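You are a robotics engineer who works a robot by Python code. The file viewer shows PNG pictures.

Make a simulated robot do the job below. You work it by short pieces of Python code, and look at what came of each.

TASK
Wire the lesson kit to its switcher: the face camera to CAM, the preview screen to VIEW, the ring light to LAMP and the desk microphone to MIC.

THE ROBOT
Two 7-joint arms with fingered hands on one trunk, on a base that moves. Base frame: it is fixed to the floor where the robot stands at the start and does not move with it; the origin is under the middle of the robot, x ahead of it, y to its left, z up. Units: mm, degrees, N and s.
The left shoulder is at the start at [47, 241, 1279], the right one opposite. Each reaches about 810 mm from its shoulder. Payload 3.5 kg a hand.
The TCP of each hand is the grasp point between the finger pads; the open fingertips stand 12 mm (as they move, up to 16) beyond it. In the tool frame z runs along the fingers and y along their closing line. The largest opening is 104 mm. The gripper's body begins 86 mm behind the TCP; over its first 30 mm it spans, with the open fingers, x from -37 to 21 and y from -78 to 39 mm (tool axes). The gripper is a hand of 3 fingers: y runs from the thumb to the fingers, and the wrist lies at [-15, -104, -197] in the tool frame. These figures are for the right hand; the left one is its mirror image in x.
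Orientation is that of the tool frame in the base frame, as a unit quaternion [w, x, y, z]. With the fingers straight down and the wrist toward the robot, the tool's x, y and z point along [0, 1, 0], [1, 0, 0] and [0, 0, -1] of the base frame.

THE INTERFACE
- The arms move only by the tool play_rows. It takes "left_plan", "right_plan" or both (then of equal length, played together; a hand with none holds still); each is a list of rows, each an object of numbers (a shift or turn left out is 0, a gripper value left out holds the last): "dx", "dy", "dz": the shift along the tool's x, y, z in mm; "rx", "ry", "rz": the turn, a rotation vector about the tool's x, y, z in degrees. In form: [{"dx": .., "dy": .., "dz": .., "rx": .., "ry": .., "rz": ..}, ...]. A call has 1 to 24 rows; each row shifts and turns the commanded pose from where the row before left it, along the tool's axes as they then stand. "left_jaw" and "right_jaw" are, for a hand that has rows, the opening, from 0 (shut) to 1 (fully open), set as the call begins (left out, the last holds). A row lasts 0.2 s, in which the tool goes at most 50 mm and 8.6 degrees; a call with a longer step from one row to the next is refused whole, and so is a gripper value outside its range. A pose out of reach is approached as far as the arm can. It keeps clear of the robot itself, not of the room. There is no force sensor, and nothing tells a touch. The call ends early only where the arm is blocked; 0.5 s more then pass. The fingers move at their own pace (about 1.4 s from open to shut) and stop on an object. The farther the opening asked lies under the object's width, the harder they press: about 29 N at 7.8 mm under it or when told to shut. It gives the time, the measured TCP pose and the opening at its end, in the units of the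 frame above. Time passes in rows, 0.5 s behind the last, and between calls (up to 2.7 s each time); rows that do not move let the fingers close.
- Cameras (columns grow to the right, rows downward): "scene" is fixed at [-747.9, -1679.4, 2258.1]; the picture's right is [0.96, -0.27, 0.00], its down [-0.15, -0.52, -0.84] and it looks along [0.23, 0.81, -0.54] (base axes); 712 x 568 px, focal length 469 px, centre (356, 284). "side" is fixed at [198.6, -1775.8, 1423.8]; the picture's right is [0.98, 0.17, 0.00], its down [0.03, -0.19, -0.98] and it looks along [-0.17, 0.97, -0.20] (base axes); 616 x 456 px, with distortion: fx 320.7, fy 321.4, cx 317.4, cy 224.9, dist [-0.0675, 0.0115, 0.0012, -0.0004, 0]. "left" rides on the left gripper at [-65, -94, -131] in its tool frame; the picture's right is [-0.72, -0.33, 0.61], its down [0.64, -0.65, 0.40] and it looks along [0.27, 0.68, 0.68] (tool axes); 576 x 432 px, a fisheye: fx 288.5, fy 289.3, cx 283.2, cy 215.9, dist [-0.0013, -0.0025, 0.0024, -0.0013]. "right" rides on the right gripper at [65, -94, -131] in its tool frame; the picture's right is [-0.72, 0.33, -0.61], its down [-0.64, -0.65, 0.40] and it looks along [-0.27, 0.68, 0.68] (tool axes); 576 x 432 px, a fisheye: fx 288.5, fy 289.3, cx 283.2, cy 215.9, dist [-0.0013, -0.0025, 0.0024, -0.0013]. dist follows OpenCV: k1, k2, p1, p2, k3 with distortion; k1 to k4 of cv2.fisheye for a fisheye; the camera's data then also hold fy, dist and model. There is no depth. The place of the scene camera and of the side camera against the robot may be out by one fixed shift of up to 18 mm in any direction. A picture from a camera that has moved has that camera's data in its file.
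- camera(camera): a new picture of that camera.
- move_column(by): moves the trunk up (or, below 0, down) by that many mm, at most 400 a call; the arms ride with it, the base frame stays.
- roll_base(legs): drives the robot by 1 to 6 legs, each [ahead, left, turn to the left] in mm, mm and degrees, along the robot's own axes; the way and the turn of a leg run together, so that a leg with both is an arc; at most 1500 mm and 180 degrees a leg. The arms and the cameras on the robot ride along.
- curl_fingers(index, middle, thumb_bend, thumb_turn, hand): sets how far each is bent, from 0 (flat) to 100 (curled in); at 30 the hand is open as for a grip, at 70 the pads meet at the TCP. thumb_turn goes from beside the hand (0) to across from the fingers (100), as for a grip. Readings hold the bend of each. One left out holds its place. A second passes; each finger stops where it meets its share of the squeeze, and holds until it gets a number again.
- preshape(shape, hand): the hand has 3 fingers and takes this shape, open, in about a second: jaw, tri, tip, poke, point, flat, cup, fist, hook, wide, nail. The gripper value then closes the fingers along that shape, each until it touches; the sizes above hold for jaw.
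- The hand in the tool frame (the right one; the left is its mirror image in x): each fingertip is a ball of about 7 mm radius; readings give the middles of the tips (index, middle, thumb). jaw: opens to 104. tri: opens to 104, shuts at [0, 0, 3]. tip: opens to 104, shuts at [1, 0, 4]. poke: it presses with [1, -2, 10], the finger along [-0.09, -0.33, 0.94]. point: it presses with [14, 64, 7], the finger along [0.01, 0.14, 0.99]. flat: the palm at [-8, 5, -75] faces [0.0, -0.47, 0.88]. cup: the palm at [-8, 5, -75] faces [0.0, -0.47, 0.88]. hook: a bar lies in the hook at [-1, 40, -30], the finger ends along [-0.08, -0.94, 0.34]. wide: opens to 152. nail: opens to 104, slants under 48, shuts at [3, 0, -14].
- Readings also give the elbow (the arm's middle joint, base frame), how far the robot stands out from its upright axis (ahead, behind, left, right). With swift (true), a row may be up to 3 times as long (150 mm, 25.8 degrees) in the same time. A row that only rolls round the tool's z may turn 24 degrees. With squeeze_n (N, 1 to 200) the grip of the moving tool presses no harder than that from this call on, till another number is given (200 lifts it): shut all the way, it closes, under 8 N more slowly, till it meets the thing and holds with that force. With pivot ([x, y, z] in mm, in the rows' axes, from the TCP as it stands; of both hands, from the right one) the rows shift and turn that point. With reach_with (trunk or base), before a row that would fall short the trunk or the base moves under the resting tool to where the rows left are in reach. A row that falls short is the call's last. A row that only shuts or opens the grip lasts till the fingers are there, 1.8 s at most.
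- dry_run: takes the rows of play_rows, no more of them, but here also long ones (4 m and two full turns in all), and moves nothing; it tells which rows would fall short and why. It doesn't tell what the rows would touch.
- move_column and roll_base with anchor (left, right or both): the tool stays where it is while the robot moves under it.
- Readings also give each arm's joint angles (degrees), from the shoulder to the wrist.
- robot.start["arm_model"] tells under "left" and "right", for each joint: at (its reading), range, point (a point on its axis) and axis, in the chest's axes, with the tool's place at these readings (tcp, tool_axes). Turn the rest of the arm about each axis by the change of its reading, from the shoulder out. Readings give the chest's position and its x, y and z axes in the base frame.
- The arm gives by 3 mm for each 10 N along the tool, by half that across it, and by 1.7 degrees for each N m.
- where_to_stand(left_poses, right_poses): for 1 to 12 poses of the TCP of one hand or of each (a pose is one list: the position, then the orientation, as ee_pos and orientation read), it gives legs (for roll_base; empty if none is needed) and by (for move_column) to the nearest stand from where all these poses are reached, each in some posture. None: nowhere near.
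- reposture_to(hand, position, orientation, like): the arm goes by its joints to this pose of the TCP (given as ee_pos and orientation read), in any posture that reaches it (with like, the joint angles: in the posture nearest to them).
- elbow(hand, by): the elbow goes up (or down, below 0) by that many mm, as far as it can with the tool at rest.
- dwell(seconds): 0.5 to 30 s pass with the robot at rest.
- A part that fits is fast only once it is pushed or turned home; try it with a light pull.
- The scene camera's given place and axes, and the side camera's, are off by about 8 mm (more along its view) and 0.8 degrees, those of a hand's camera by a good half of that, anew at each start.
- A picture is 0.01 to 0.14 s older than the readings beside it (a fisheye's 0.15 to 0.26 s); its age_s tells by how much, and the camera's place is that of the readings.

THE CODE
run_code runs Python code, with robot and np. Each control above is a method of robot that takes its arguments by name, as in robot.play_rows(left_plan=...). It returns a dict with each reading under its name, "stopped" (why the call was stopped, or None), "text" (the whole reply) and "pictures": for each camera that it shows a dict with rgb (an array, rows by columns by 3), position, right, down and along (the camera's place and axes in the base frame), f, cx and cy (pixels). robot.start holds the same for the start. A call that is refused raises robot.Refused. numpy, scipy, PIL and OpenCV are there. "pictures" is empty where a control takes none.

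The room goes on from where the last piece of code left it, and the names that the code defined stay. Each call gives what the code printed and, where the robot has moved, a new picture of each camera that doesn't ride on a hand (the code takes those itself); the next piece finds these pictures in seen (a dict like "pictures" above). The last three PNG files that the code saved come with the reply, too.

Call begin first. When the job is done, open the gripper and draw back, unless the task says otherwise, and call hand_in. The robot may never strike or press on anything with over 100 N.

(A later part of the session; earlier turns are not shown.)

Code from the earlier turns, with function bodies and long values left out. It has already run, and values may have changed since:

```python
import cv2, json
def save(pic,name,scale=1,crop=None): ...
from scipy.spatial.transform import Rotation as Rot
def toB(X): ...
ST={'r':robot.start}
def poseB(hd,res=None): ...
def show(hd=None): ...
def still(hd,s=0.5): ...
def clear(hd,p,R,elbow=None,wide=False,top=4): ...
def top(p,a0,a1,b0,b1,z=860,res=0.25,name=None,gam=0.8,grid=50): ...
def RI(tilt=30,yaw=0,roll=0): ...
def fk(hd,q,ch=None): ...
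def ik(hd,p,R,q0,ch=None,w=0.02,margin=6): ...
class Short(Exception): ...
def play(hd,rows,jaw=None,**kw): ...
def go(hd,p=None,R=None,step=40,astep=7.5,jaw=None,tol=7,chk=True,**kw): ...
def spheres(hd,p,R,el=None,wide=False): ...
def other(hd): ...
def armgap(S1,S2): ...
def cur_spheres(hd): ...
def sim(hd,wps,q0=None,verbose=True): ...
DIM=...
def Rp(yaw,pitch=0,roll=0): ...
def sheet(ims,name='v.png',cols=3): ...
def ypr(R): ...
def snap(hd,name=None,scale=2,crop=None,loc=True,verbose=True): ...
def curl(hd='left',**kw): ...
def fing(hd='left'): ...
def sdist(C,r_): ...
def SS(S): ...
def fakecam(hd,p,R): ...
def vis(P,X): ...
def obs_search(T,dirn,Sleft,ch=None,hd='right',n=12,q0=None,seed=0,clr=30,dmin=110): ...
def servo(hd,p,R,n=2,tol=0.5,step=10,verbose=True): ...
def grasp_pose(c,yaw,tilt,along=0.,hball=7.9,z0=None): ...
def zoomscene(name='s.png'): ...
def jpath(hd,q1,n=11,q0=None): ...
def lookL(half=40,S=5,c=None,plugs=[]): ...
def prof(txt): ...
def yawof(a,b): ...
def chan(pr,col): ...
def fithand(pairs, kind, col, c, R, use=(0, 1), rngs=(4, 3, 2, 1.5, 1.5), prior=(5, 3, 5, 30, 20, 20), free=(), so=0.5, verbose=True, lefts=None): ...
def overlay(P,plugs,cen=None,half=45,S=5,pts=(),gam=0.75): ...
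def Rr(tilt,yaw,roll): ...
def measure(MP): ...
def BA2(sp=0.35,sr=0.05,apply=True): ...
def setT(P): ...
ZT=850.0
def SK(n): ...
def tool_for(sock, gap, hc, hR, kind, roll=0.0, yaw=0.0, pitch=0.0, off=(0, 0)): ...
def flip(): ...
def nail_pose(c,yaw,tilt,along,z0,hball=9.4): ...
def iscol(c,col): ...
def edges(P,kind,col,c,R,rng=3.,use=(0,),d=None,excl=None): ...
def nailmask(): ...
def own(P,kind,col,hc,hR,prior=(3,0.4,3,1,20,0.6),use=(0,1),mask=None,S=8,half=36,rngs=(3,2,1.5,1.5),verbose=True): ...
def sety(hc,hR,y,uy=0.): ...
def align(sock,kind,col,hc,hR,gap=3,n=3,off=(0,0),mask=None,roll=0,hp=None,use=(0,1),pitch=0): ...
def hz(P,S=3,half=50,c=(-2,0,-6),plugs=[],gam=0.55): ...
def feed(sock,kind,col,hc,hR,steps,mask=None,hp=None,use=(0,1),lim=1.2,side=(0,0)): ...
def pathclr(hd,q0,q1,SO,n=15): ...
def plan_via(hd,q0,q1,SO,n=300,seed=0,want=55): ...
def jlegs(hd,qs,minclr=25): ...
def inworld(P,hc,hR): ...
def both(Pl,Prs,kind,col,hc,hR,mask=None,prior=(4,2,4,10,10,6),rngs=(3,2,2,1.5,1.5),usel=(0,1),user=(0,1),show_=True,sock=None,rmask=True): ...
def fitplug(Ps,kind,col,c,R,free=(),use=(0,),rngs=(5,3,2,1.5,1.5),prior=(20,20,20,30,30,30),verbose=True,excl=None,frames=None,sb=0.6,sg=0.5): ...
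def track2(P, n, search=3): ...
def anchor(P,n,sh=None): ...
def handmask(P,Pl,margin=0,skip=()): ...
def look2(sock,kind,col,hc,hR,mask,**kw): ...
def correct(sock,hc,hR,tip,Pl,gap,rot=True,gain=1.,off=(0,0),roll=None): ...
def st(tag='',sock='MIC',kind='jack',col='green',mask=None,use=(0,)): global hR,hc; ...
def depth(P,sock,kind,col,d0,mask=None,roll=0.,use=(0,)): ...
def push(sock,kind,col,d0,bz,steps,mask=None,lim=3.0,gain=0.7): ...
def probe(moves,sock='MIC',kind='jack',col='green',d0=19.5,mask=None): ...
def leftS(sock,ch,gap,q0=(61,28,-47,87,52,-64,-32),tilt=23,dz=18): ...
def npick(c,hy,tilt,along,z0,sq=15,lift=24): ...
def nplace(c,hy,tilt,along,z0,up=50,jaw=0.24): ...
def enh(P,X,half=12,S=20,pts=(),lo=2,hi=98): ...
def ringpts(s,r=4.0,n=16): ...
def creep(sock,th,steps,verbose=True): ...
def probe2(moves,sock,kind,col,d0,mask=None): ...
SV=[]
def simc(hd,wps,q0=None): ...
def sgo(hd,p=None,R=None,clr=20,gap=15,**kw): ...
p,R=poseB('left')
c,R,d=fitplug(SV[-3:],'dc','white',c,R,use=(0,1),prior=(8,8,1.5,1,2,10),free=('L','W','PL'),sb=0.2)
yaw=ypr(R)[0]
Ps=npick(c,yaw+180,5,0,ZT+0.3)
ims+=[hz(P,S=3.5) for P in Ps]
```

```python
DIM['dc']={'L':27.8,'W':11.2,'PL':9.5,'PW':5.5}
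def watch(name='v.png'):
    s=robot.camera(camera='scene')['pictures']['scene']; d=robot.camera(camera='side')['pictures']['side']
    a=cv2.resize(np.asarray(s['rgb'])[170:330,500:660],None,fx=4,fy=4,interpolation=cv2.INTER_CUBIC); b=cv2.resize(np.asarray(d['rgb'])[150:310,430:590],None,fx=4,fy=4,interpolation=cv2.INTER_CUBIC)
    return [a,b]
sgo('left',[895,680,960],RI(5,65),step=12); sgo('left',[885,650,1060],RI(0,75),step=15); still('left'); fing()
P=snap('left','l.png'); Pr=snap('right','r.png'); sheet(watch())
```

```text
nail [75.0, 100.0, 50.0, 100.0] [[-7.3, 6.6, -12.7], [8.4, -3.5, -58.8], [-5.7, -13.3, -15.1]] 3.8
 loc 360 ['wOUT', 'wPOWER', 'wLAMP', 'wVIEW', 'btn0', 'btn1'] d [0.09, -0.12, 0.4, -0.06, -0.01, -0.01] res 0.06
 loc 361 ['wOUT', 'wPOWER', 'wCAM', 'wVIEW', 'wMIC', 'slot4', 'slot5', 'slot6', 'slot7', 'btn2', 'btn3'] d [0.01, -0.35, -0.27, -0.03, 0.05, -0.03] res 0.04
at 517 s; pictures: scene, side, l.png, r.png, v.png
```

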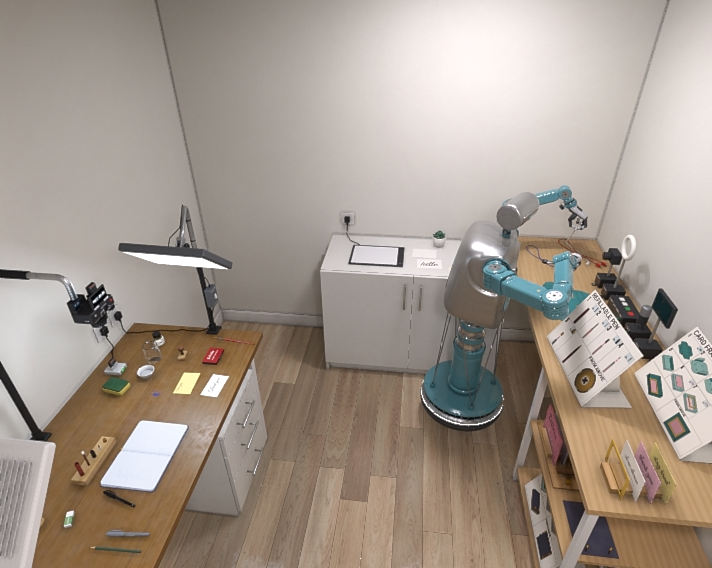

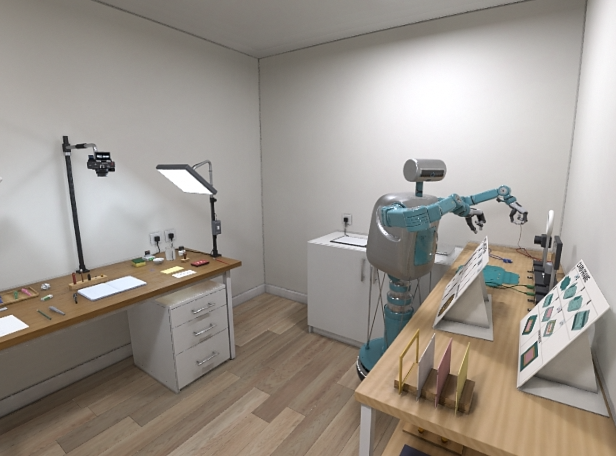

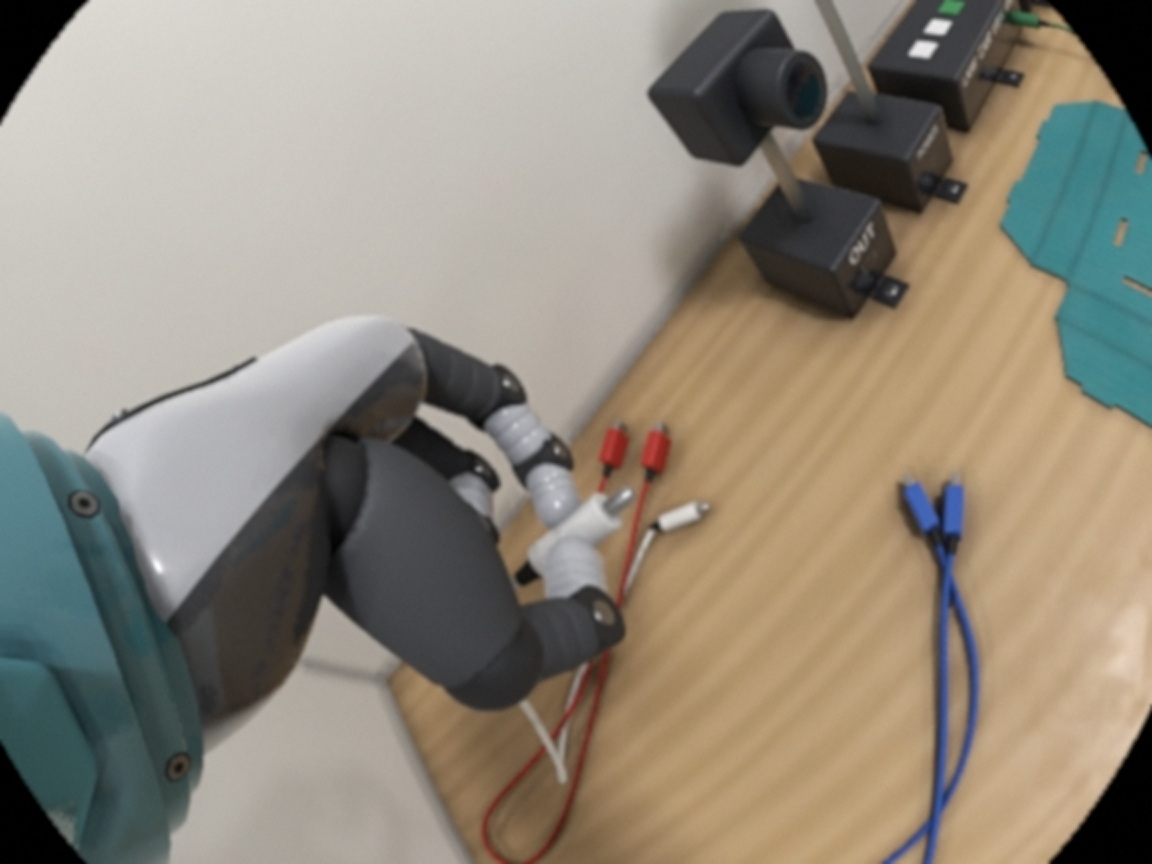

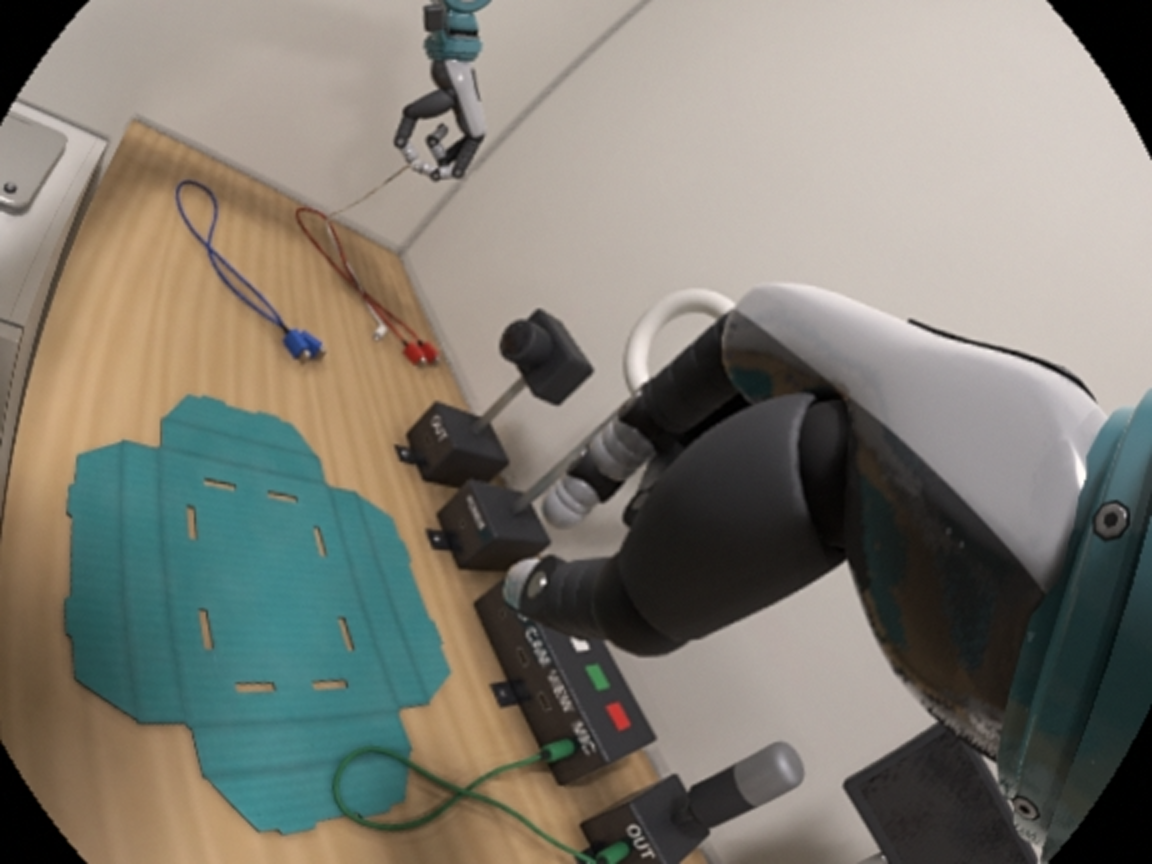

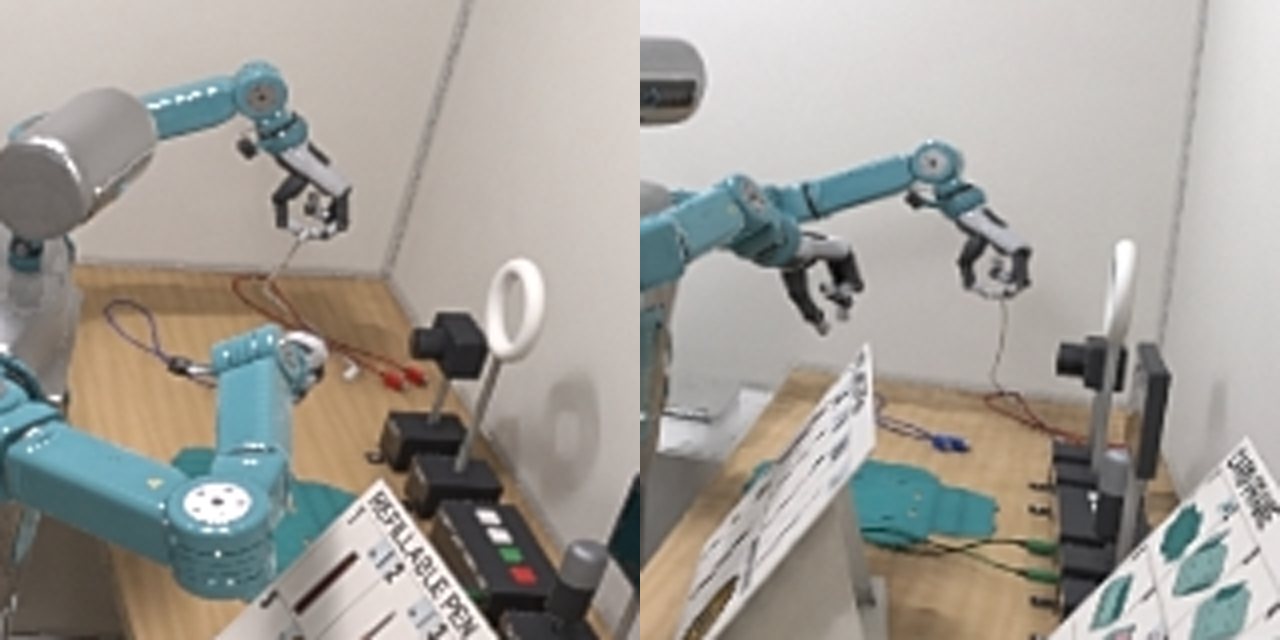

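```python
sgo('left',[885,660,1160],RI(0,75),step=15); still('left'); fing(); P1=snap('left',verbose=False); Pr1=snap('right',verbose=False)
sgo('left',[885,660,1250],RI(0,75),step=15); still('left'); fing(); P=snap('left','l.png'); Pr=snap('right',verbose=False)
cr=lambda P:cv2.resize(np.asarray(P['rgb'])[0:200,80:260],None,fx=3.2,fy=3.2,interpolation=cv2.INTER_CUBIC)
sheet([cr(Pr1),cr(Pr)]+watch(),cols=2)
```

```text
nail [75.0, 100.0, 50.0, 100.0] [[-7.3, 6.6, -12.7], [8.4, -3.5, -58.8], [-5.7, -13.3, -15.1]] 3.7
nail [75.0, 100.0, 50.0, 100.0] [[-7.3, 6.6, -12.7], [8.4, -3.5, -58.8], [-5.7, -13.3, -15.1]] 3.7
 loc 364 ['wOUT', 'wMIC', 'btn0', 'btn1', 'btn2', 'btn3'] d [-0.16, -0.26, -0.24, 0.03, 0.0, -0.02] res 0.13
at 522 s; pictures: scene, side, l.png, v.png
```

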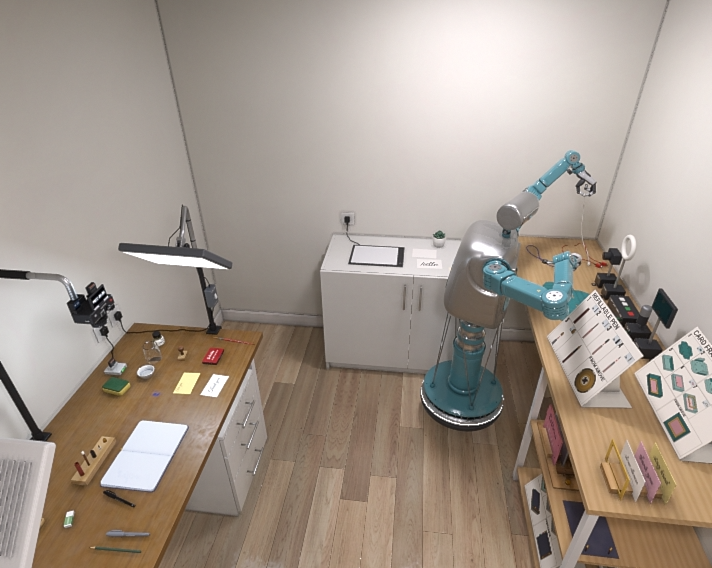

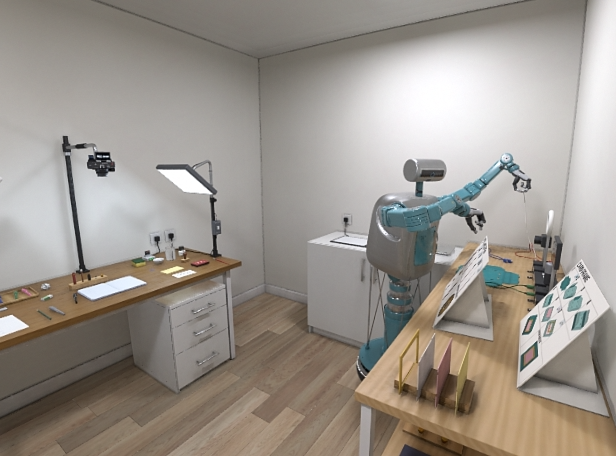

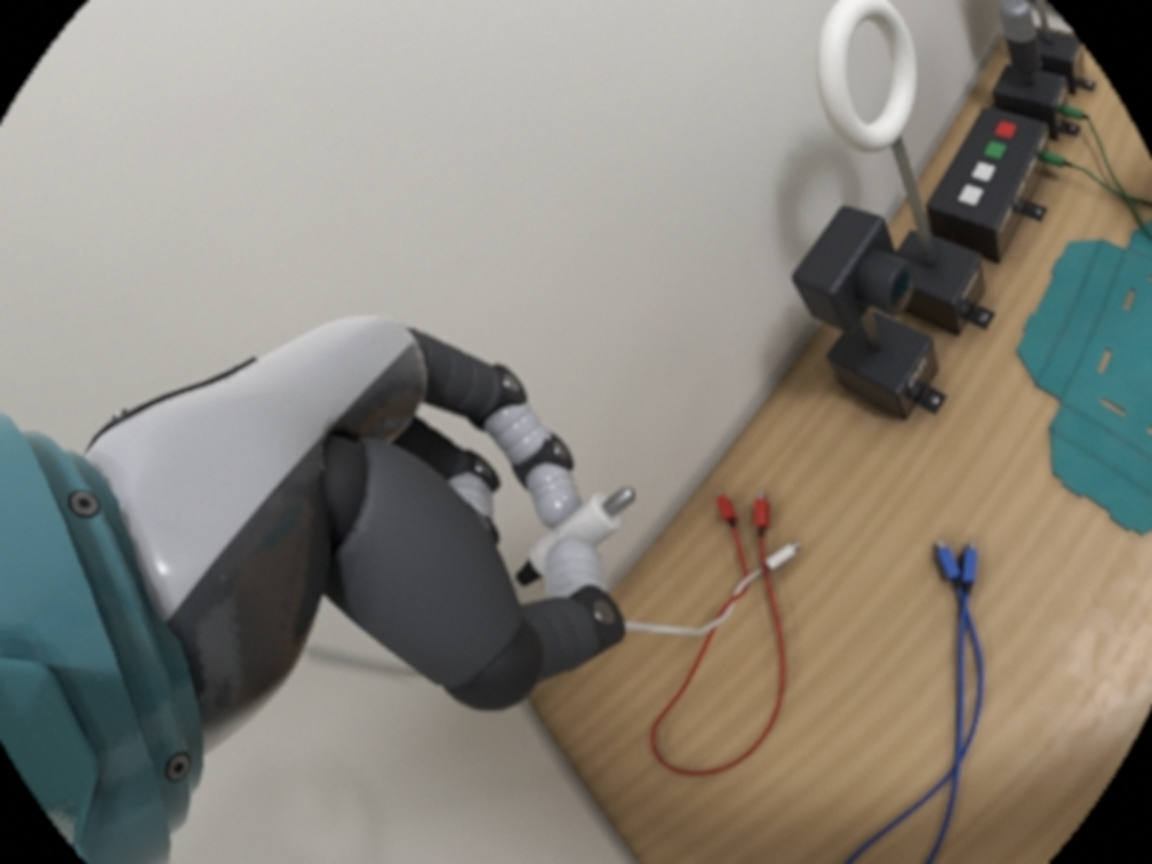

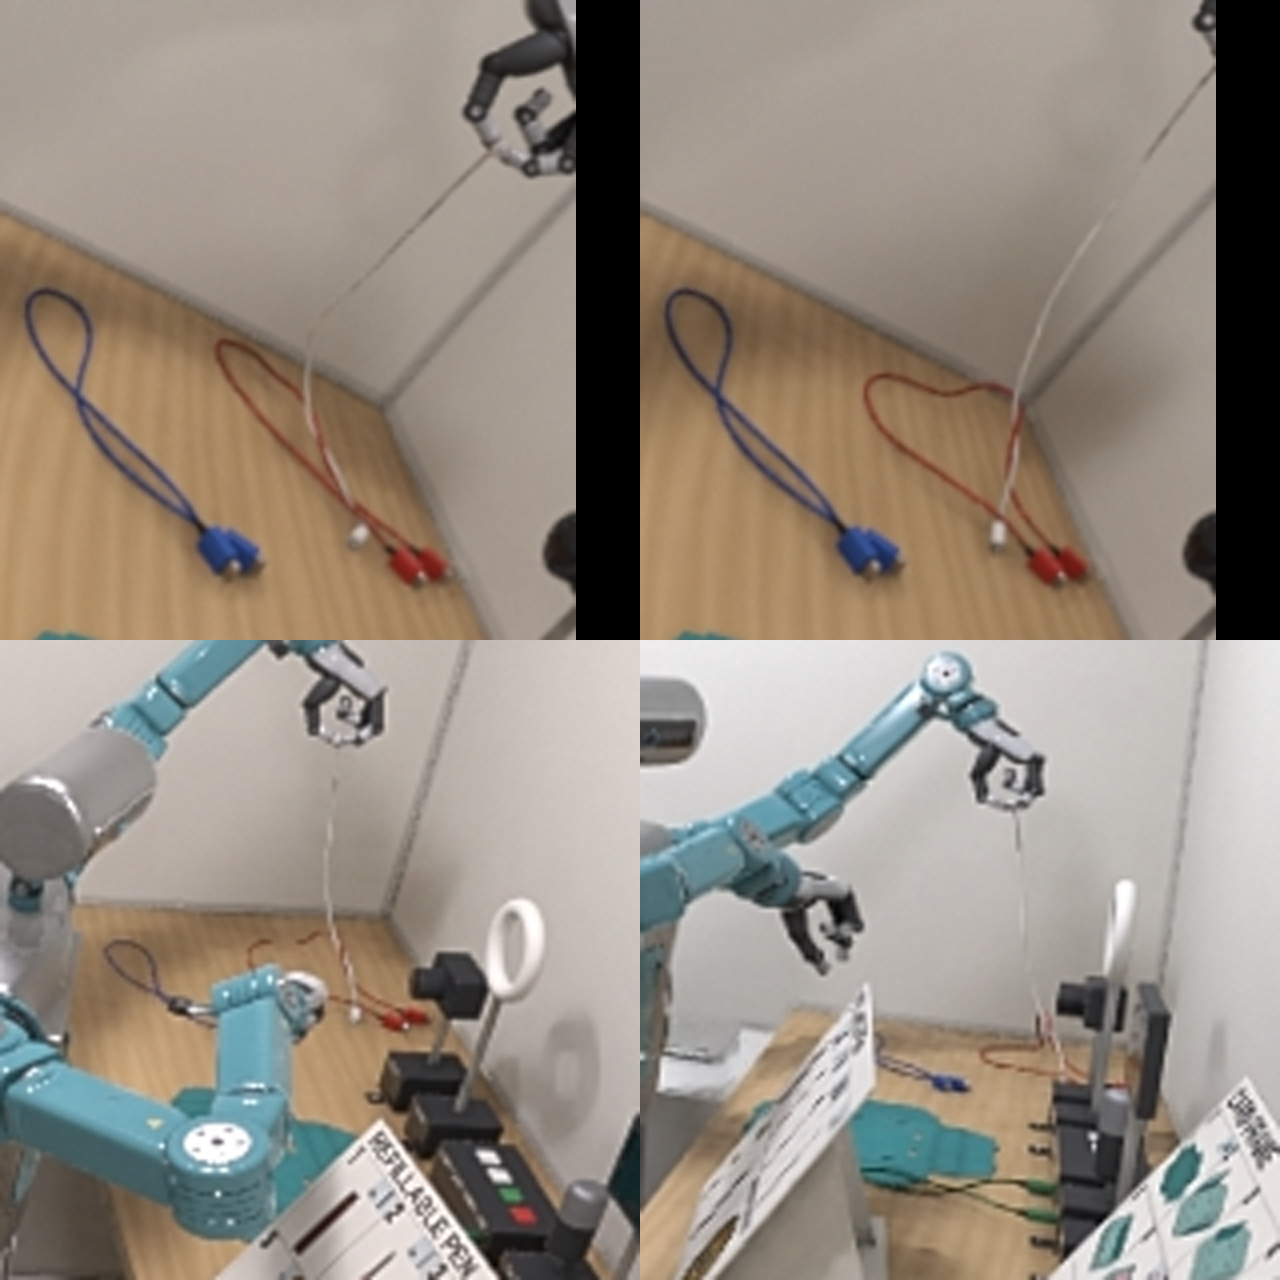

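```python
for roll in (30,-30): print(roll,simc('left',[([885,660,1330],RI(0,75,roll)),([885,660,1450],RI(0,75,1.6*roll))]), RI(0,75,roll)[:,2])
```

```text
30 (136.9673844381009, (107, 'wall', 2), np.float64(375.03047599238425), array([ 159. ,   28.6, -146. ,   13.5,  102.7, -114. ,  -44.4])) [-0.5  0.1 -0.9]
-30 (0.0010242300059382114, (150, 'lwall', 2), np.float64(503.3510843502604), array([153. ,  75.2, -69.3,  63.8,  88.5, -78.2, -12.9])) [ 0.5 -0.1 -0.9]
at 522 s; pictures: none, as the robot has not moved
```

```python
sgo('left',[895,660,1330],RI(0,75,-25),step=12,astep=4); still('left'); fing(); P1=snap('left',verbose=False); Pr1=snap('right',verbose=False)
sgo('left',[895,660,1400],RI(0,75,-38),step=12,astep=4); still('left',1.0); fing(); P=snap('left','l.png'); Pr=snap('right',verbose=False)
sheet([cr(Pr1),cr(Pr)]+watch(),cols=2)
```

```text
nail [75.0, 100.0, 50.0, 100.0] [[-7.3, 6.6, -12.7], [8.4, -3.5, -58.8], [-5.7, -13.3, -15.1]] 3.7
nail [76.0, 100.0, 50.0, 100.0] [[-7.1, 7.5, -14.3], [8.4, -3.5, -58.8], [-6.9, -13.1, -15.3]] 4.2
 loc 368 ['wOUT'] d [0.13, -0.39, 0.23, -0.1, -0.03, -0.0] res 0.08
at 529 s; pictures: scene, side, l.png, v.png
```

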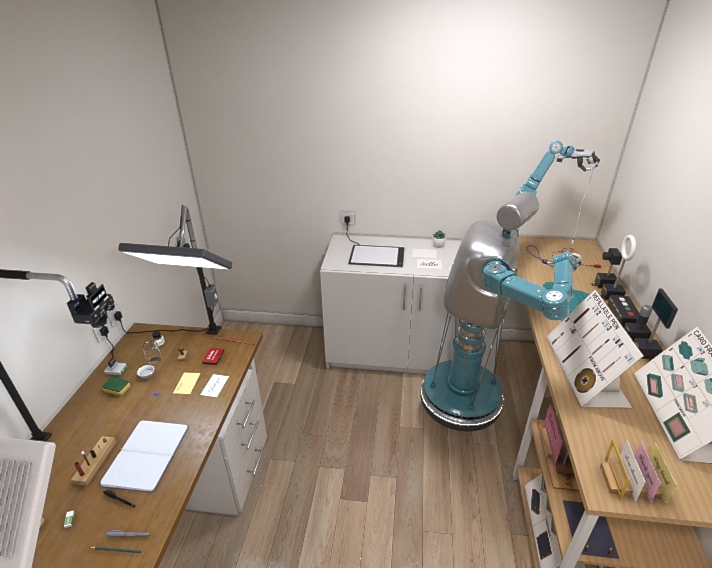

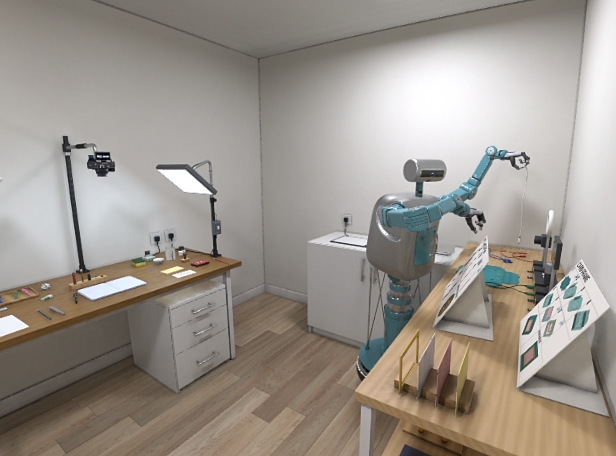

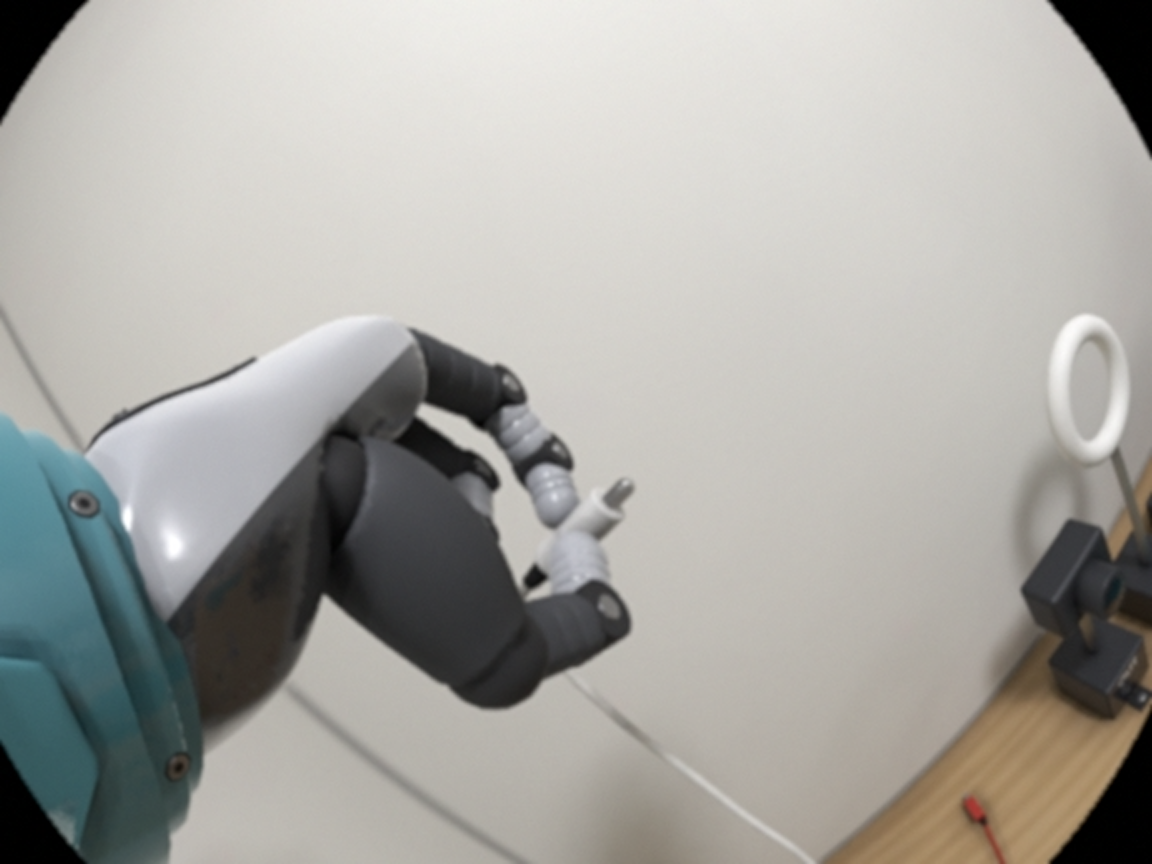

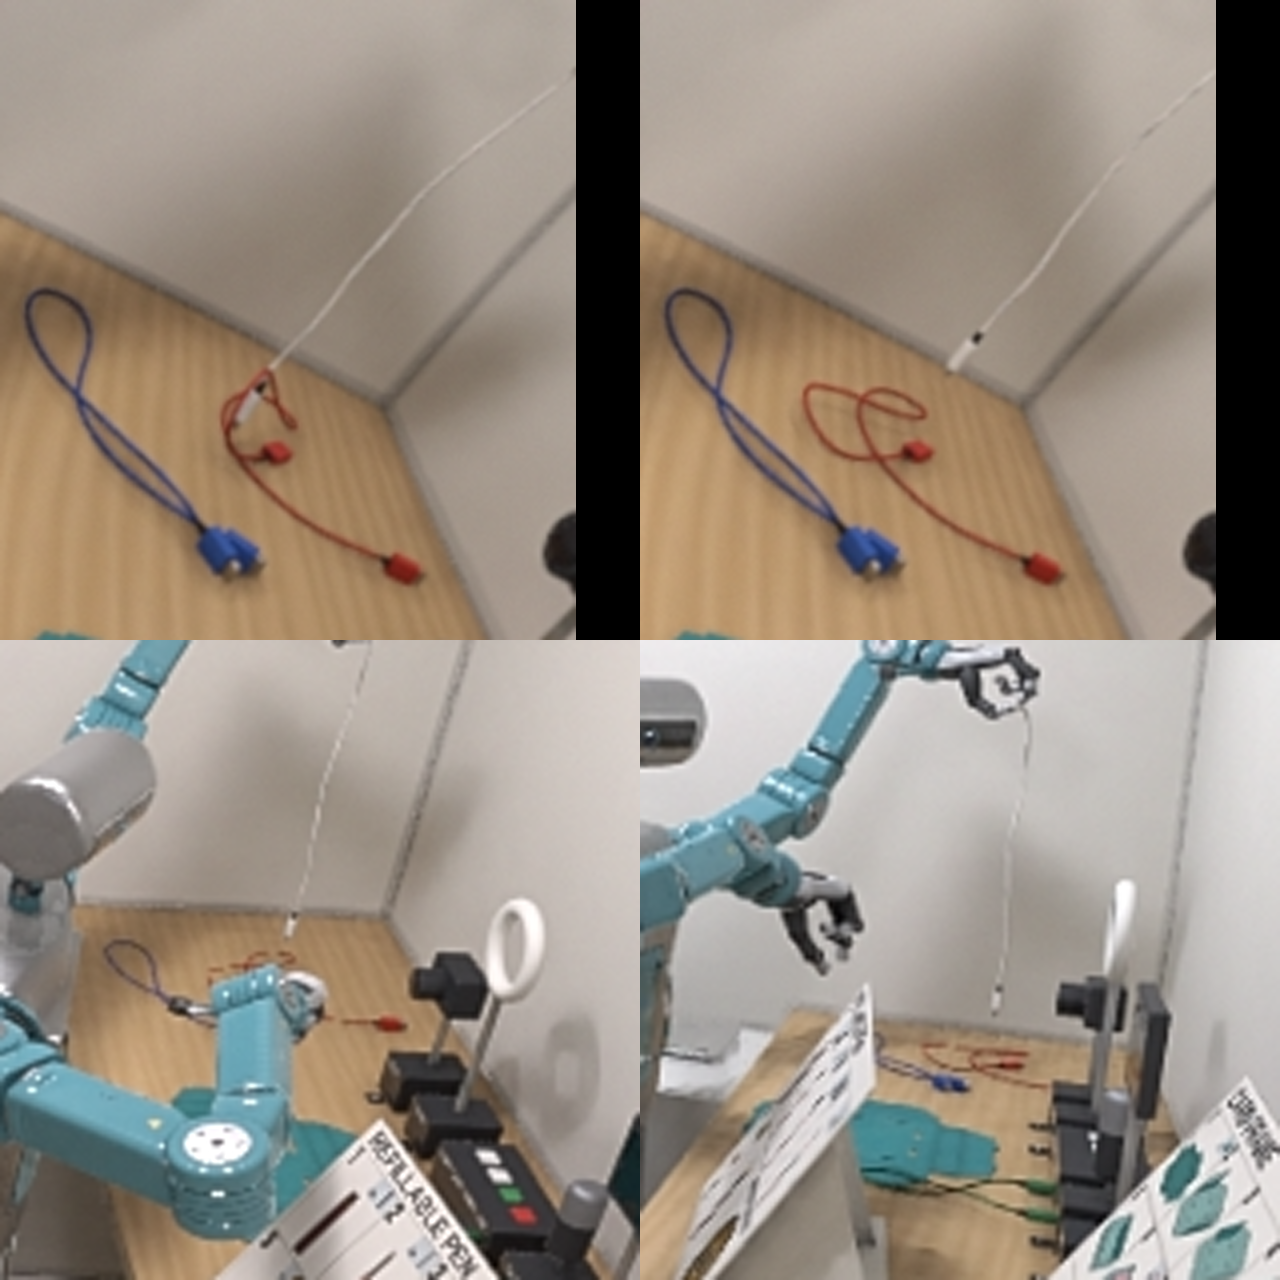

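```python
W=[([880,400,1385],RI(0,75,-35)),([870,395,1325],RI(0,75,-25)),([775,390,1225],RI(-5,80,-10)),([700,370,1115],RI(-15,85)),([700,310,1010],RI(-20,100)),([765,262,915],RI(-20,120))]
sim('left',W); print(simc('left',W))
```

```text
[ 880.  400. 1385.] err 0.0 q [147.  66. -78. 103.  79. -82.  37.] el [ 615.  633. 1276.] worst [('lwall', (195, 2)), ('wall', (212, 10))] end [('wall', (223, 10)), ('ring', (235, 11))] armgap 334
[ 870.  395. 1325.] err 0.0 q [145.  68. -80. 108.  83. -86.  39.] el [ 616.  637. 1265.] worst [('ring', (188, 10)), ('wall', (228, 10))] end [('ring', (188, 10)), ('wall', (228, 10))] armgap 307
[ 775.  390. 1225.] err 0.0 q [145.  77. -81. 128.  95. -96.  57.] el [ 589.  664. 1233.] worst [('ring', (186, 10)), ('lwall', (230, 'fore'))] end [('ring', (211, 10)), ('lwall', (213, 'fore'))] armgap 261
[ 700.  370. 1115.] err 23.7 q [145.  88. -90. 143. 104. -90.  71.] el [ 557.  685. 1188.] worst [('plant', (186, 'fore')), ('lwall', (192, 'fore'))] end [('plant', (186, 'fore')), ('lwall', (192, 'fore'))] armgap 230
[ 700.  310. 1010.] err 73.7 q [ 166.   55. -146.  143.   88.  -59.  106.] el [ 609.  608. 1323.] worst [('table', (166, 11)), ('camhead', (239, 7))] end [('table', (166, 11)), ('camhead', (239, 7))] armgap 160
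[765. 262. 915.] err 62.8 q [ 129.   29. -138.  143.   50.  -80.  171.] el [ 731.  465. 1277.] worst [('table', (71, 11)), ('lampbox', (185, 10))] end [('table', (71, 11)), ('lampbox', (185, 10))] armgap 71
(73.66232523407066, (178, 'lwall', 2), np.float64(70.65417392646219), array([ 128.7,   28.8, -137.5,  143. ,   50.2,  -80. ,  171. ]))
at 529 s; pictures: none, as the robot has not moved
```

```python
sgo('left',[885,400,1385],RI(0,75,-35),step=16); sgo('left',[875,398,1335],RI(0,75,-25),step=12); still('left'); fing()
Pr=snap('right','r.png'); P=snap('left',verbose=False); sheet([hz(P,S=4)]+watch(),cols=3)
W=[([800,400,1230],RI(0,75,0)),([750,375,1120],RI(0,75,15)),([745,320,1020],RI(0,80,15)),([790,265,915],RI(-10,100,5)),([830,235,870],RI(-20,125))]
sim('left',W)
```

```text
nail [75.0, 100.0, 50.0, 100.0] [[-3.5, 7.6, -13.3], [8.4, -3.5, -58.8], [-2.5, -12.8, -15.2]] 3.2
 loc 370 ['wOUT', 'wPOWER', 'wCAM', 'wVIEW', 'wMIC', 'slot4', 'slot5', 'slot6', 'slot7', 'btn2', 'btn3'] d [-0.05, -0.25, -0.34, -0.02, 0.07, -0.02] res 0.04
[ 800.  400. 1230.] err 0.0 q [ 142.   70.  -82.  114.   98. -101.   45.] el [ 617.  642. 1252.] worst [('ring', (177, 10)), ('lwall', (237, 'fore'))] end [('ring', (184, 10)), ('lwall', (235, 'fore'))] armgap 276
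[ 750.  375. 1120.] err 0.0 q [135.  72. -88. 129. 102. -98.  57.] el [ 622.  647. 1229.] worst [('ring', (186, 7)), ('camhead', (216, 10))] end [('camhead', (199, 7)), ('ring', (206, 7))] armgap 202
[ 745.  320. 1020.] err 0.0 q [123.  65. -96. 139.  86. -88.  78.] el [ 661.  620. 1217.] worst [('table', (173, 10)), ('camhead', (185, 7))] end [('table', (173, 10)), ('camhead', (185, 7))] armgap 120
[790. 265. 915.] err 0.0 q [ 103.   54. -105.  139.   49.  -84.  117.] el [ 709.  573. 1166.] worst [('table', (72, 10)), ('lampbox', (150, 7))] end [('table', (72, 10)), ('lampbox', (150, 7))] armgap 74
[830. 235. 870.] err 0.0 q [  92.   40. -106.  128.   35.  -97.  148.] el [ 740.  510. 1118.] worst [('table', (26, 11)), ('lampbox', (119, 7))] end [('table', (26, 11)), ('lampbox', (119, 7))] armgap 68
at 537 s; pictures: scene, side, r.png, v.png
```

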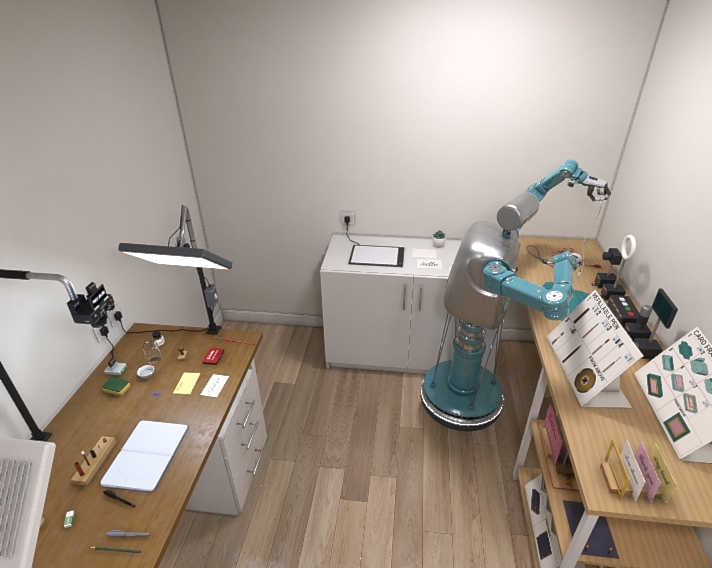

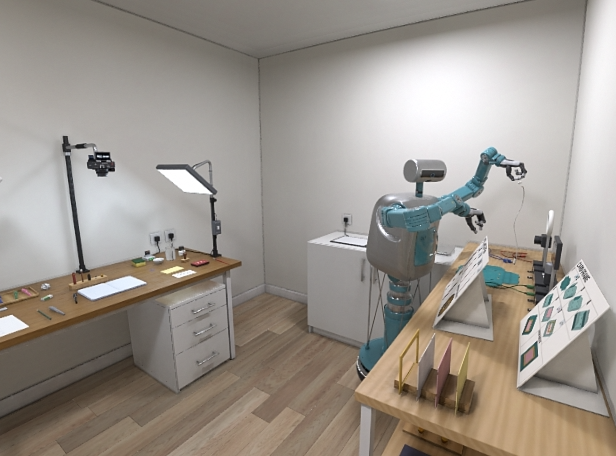

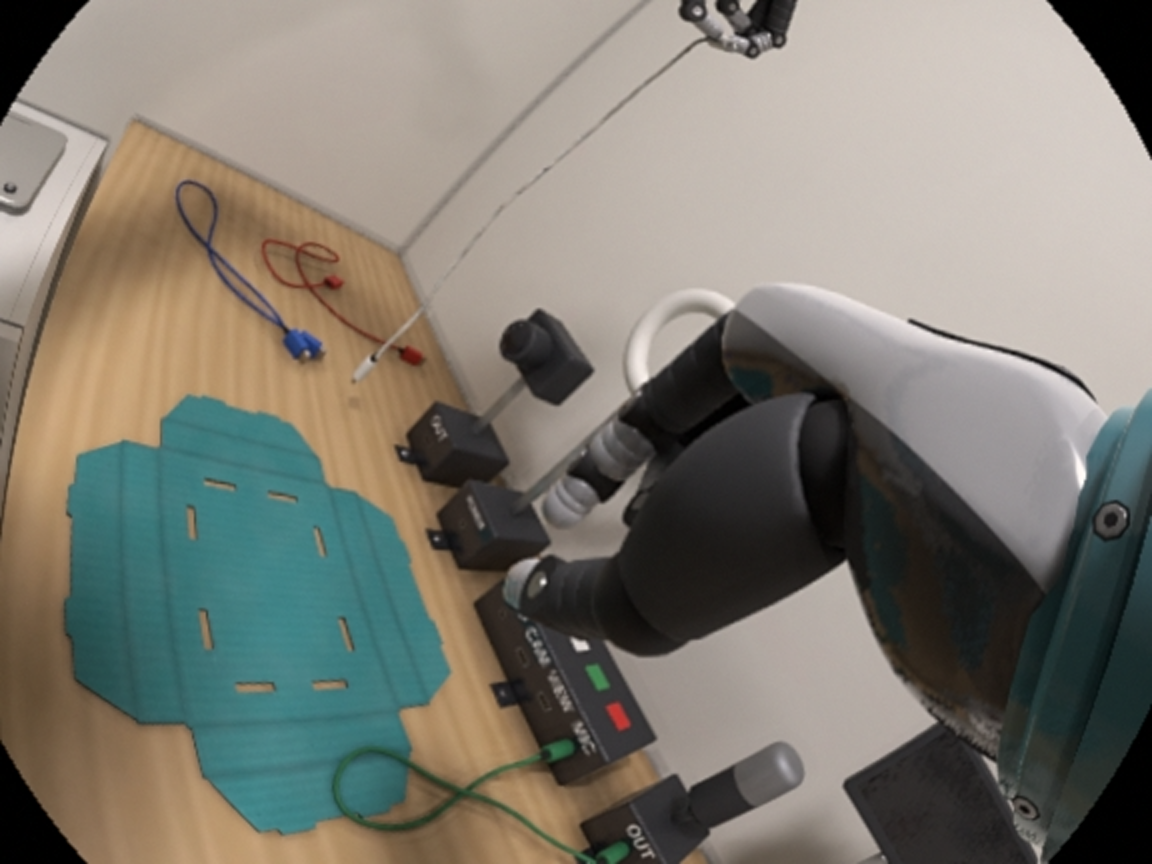

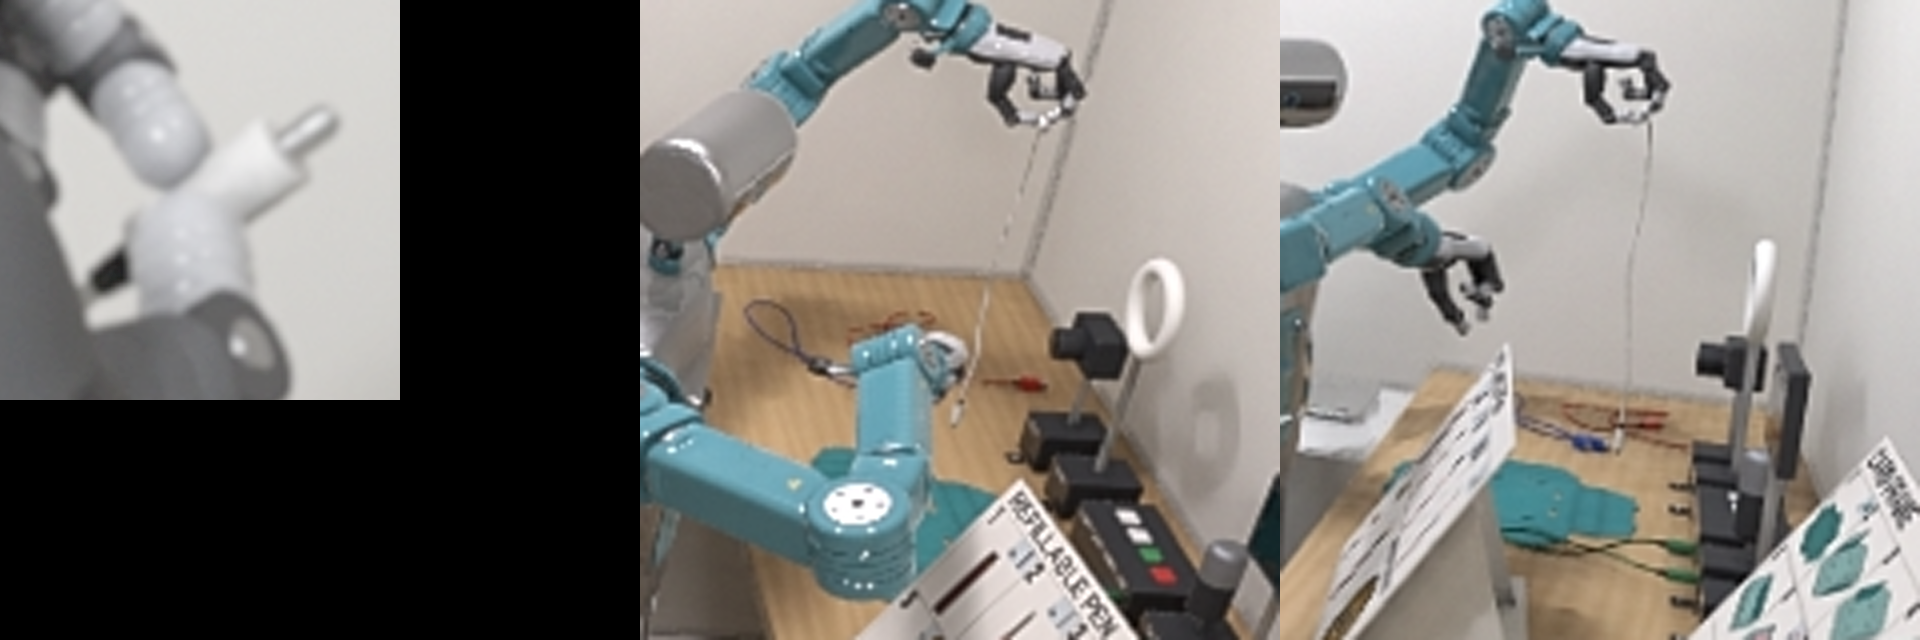

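```python
W=[([875,385,1295],RI(0,75,-18)),([800,385,1205],RI(0,75,0)),([750,370,1110],RI(0,75,15)),([745,320,1020],RI(0,80,15)),([790,265,915],RI(-10,100,5))]
for w in W: sgo('left',*w,step=18,astep=5)
still('left'); fing(); P=snap('left','l.png'); Pr=snap('right'); sheet([hz(P,S=4),top(Pr,600,980,100,520,z=855,res=0.6)])
```

```text
nail [77.0, 100.0, 100.0, 100.0] [[-4.2, 1.5, -14.0], [8.4, -3.5, -58.8], [-2.0, -7.6, -16.4]] 0.0
 loc 372 ['wPOWER', 'wLAMP', 'wCAM', 'wVIEW', 'wMIC', 'wMOUT', 'POWER', 'LAMP', 'CAM', 'VIEW', 'btn0', 'btn1', 'btn2', 'btn3'] d [0.19, -0.09, -0.12, -0.01, -0.0, 0.01] res 0.04
 loc 373 ['wPOWER', 'wCAM', 'wVIEW', 'wMIC', 'slot4', 'slot5', 'slot6', 'slot7', 'btn2', 'btn3'] d [-0.05, -0.04, -0.4, 0.01, 0.06, -0.01] res 0.07
at 547 s; pictures: scene, side, l.png, v.png
```

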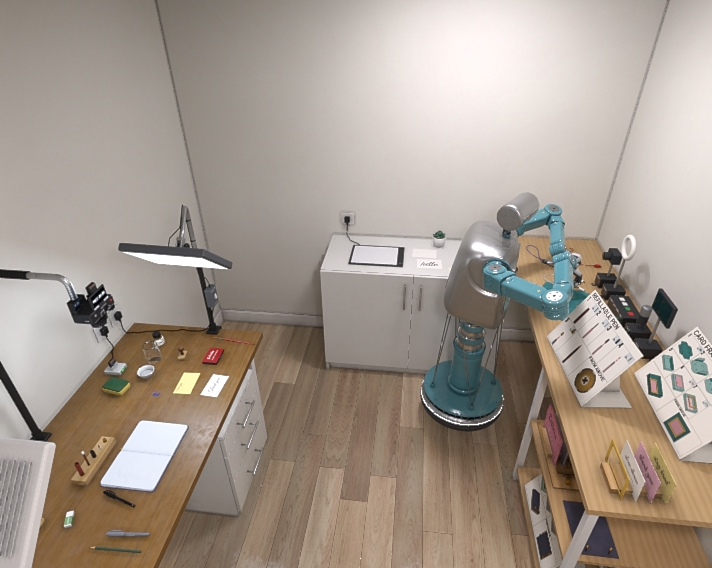

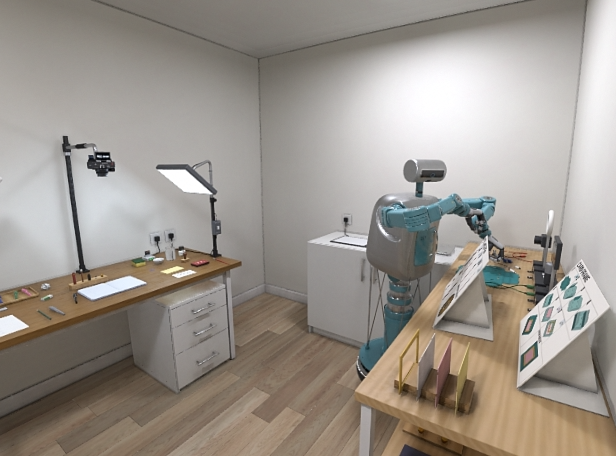

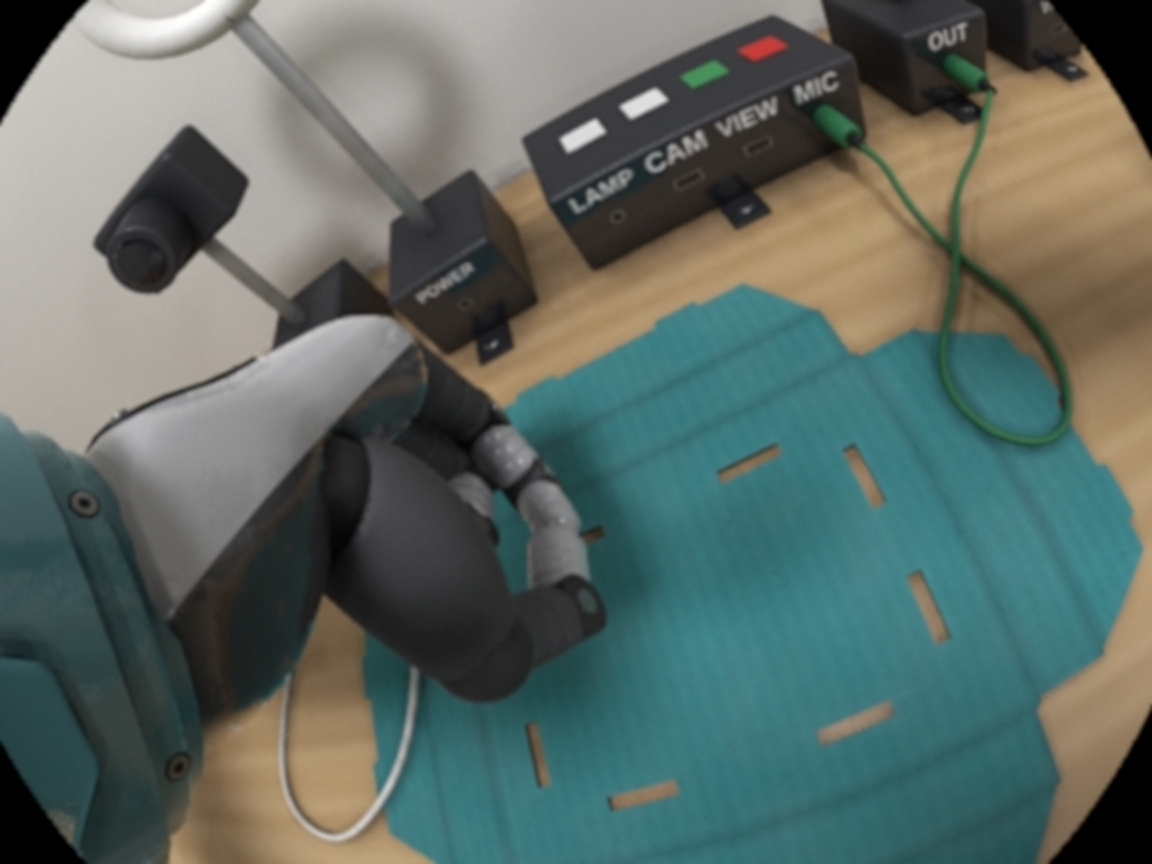

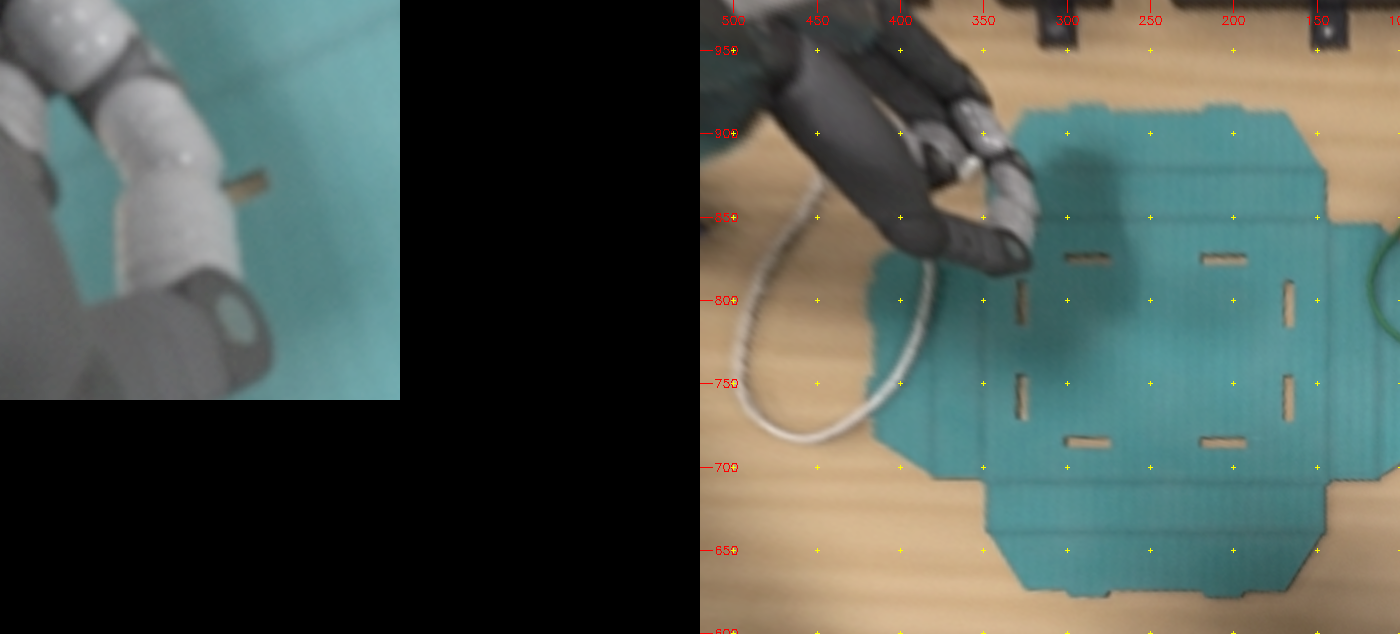

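```python
play('left',[{}],jaw=0.22)
sgo('left',[800,330,990],RI(0,80),step=35); sgo('left',[830,470,985],RI(0,80),step=35); still('left'); Pa=snap('left','l.png'); Pr=snap('right')
sheet([top(Pa,680,1000,280,620,z=855,res=0.5),top(Pr,680,1000,280,620,z=855,res=0.5)])
```

```text
loc 374 ['wOUT', 'wPOWER', 'wLAMP', 'wCAM', 'wVIEW', 'OUT', 'POWER', 'slot4', 'btn0', 'btn1', 'btn2'] d [0.3, 0.37, 0.74, -0.02, -0.06, -0.02] res 0.07
 loc 375 ['wOUT', 'wPOWER', 'wCAM', 'wVIEW', 'wMIC', 'slot4', 'slot5', 'slot6', 'slot7', 'btn2', 'btn3'] d [-0.04, -0.15, -0.39, 0.01, 0.07, -0.04] res 0.06
at 551 s; pictures: scene, side, l.png, v.png
```

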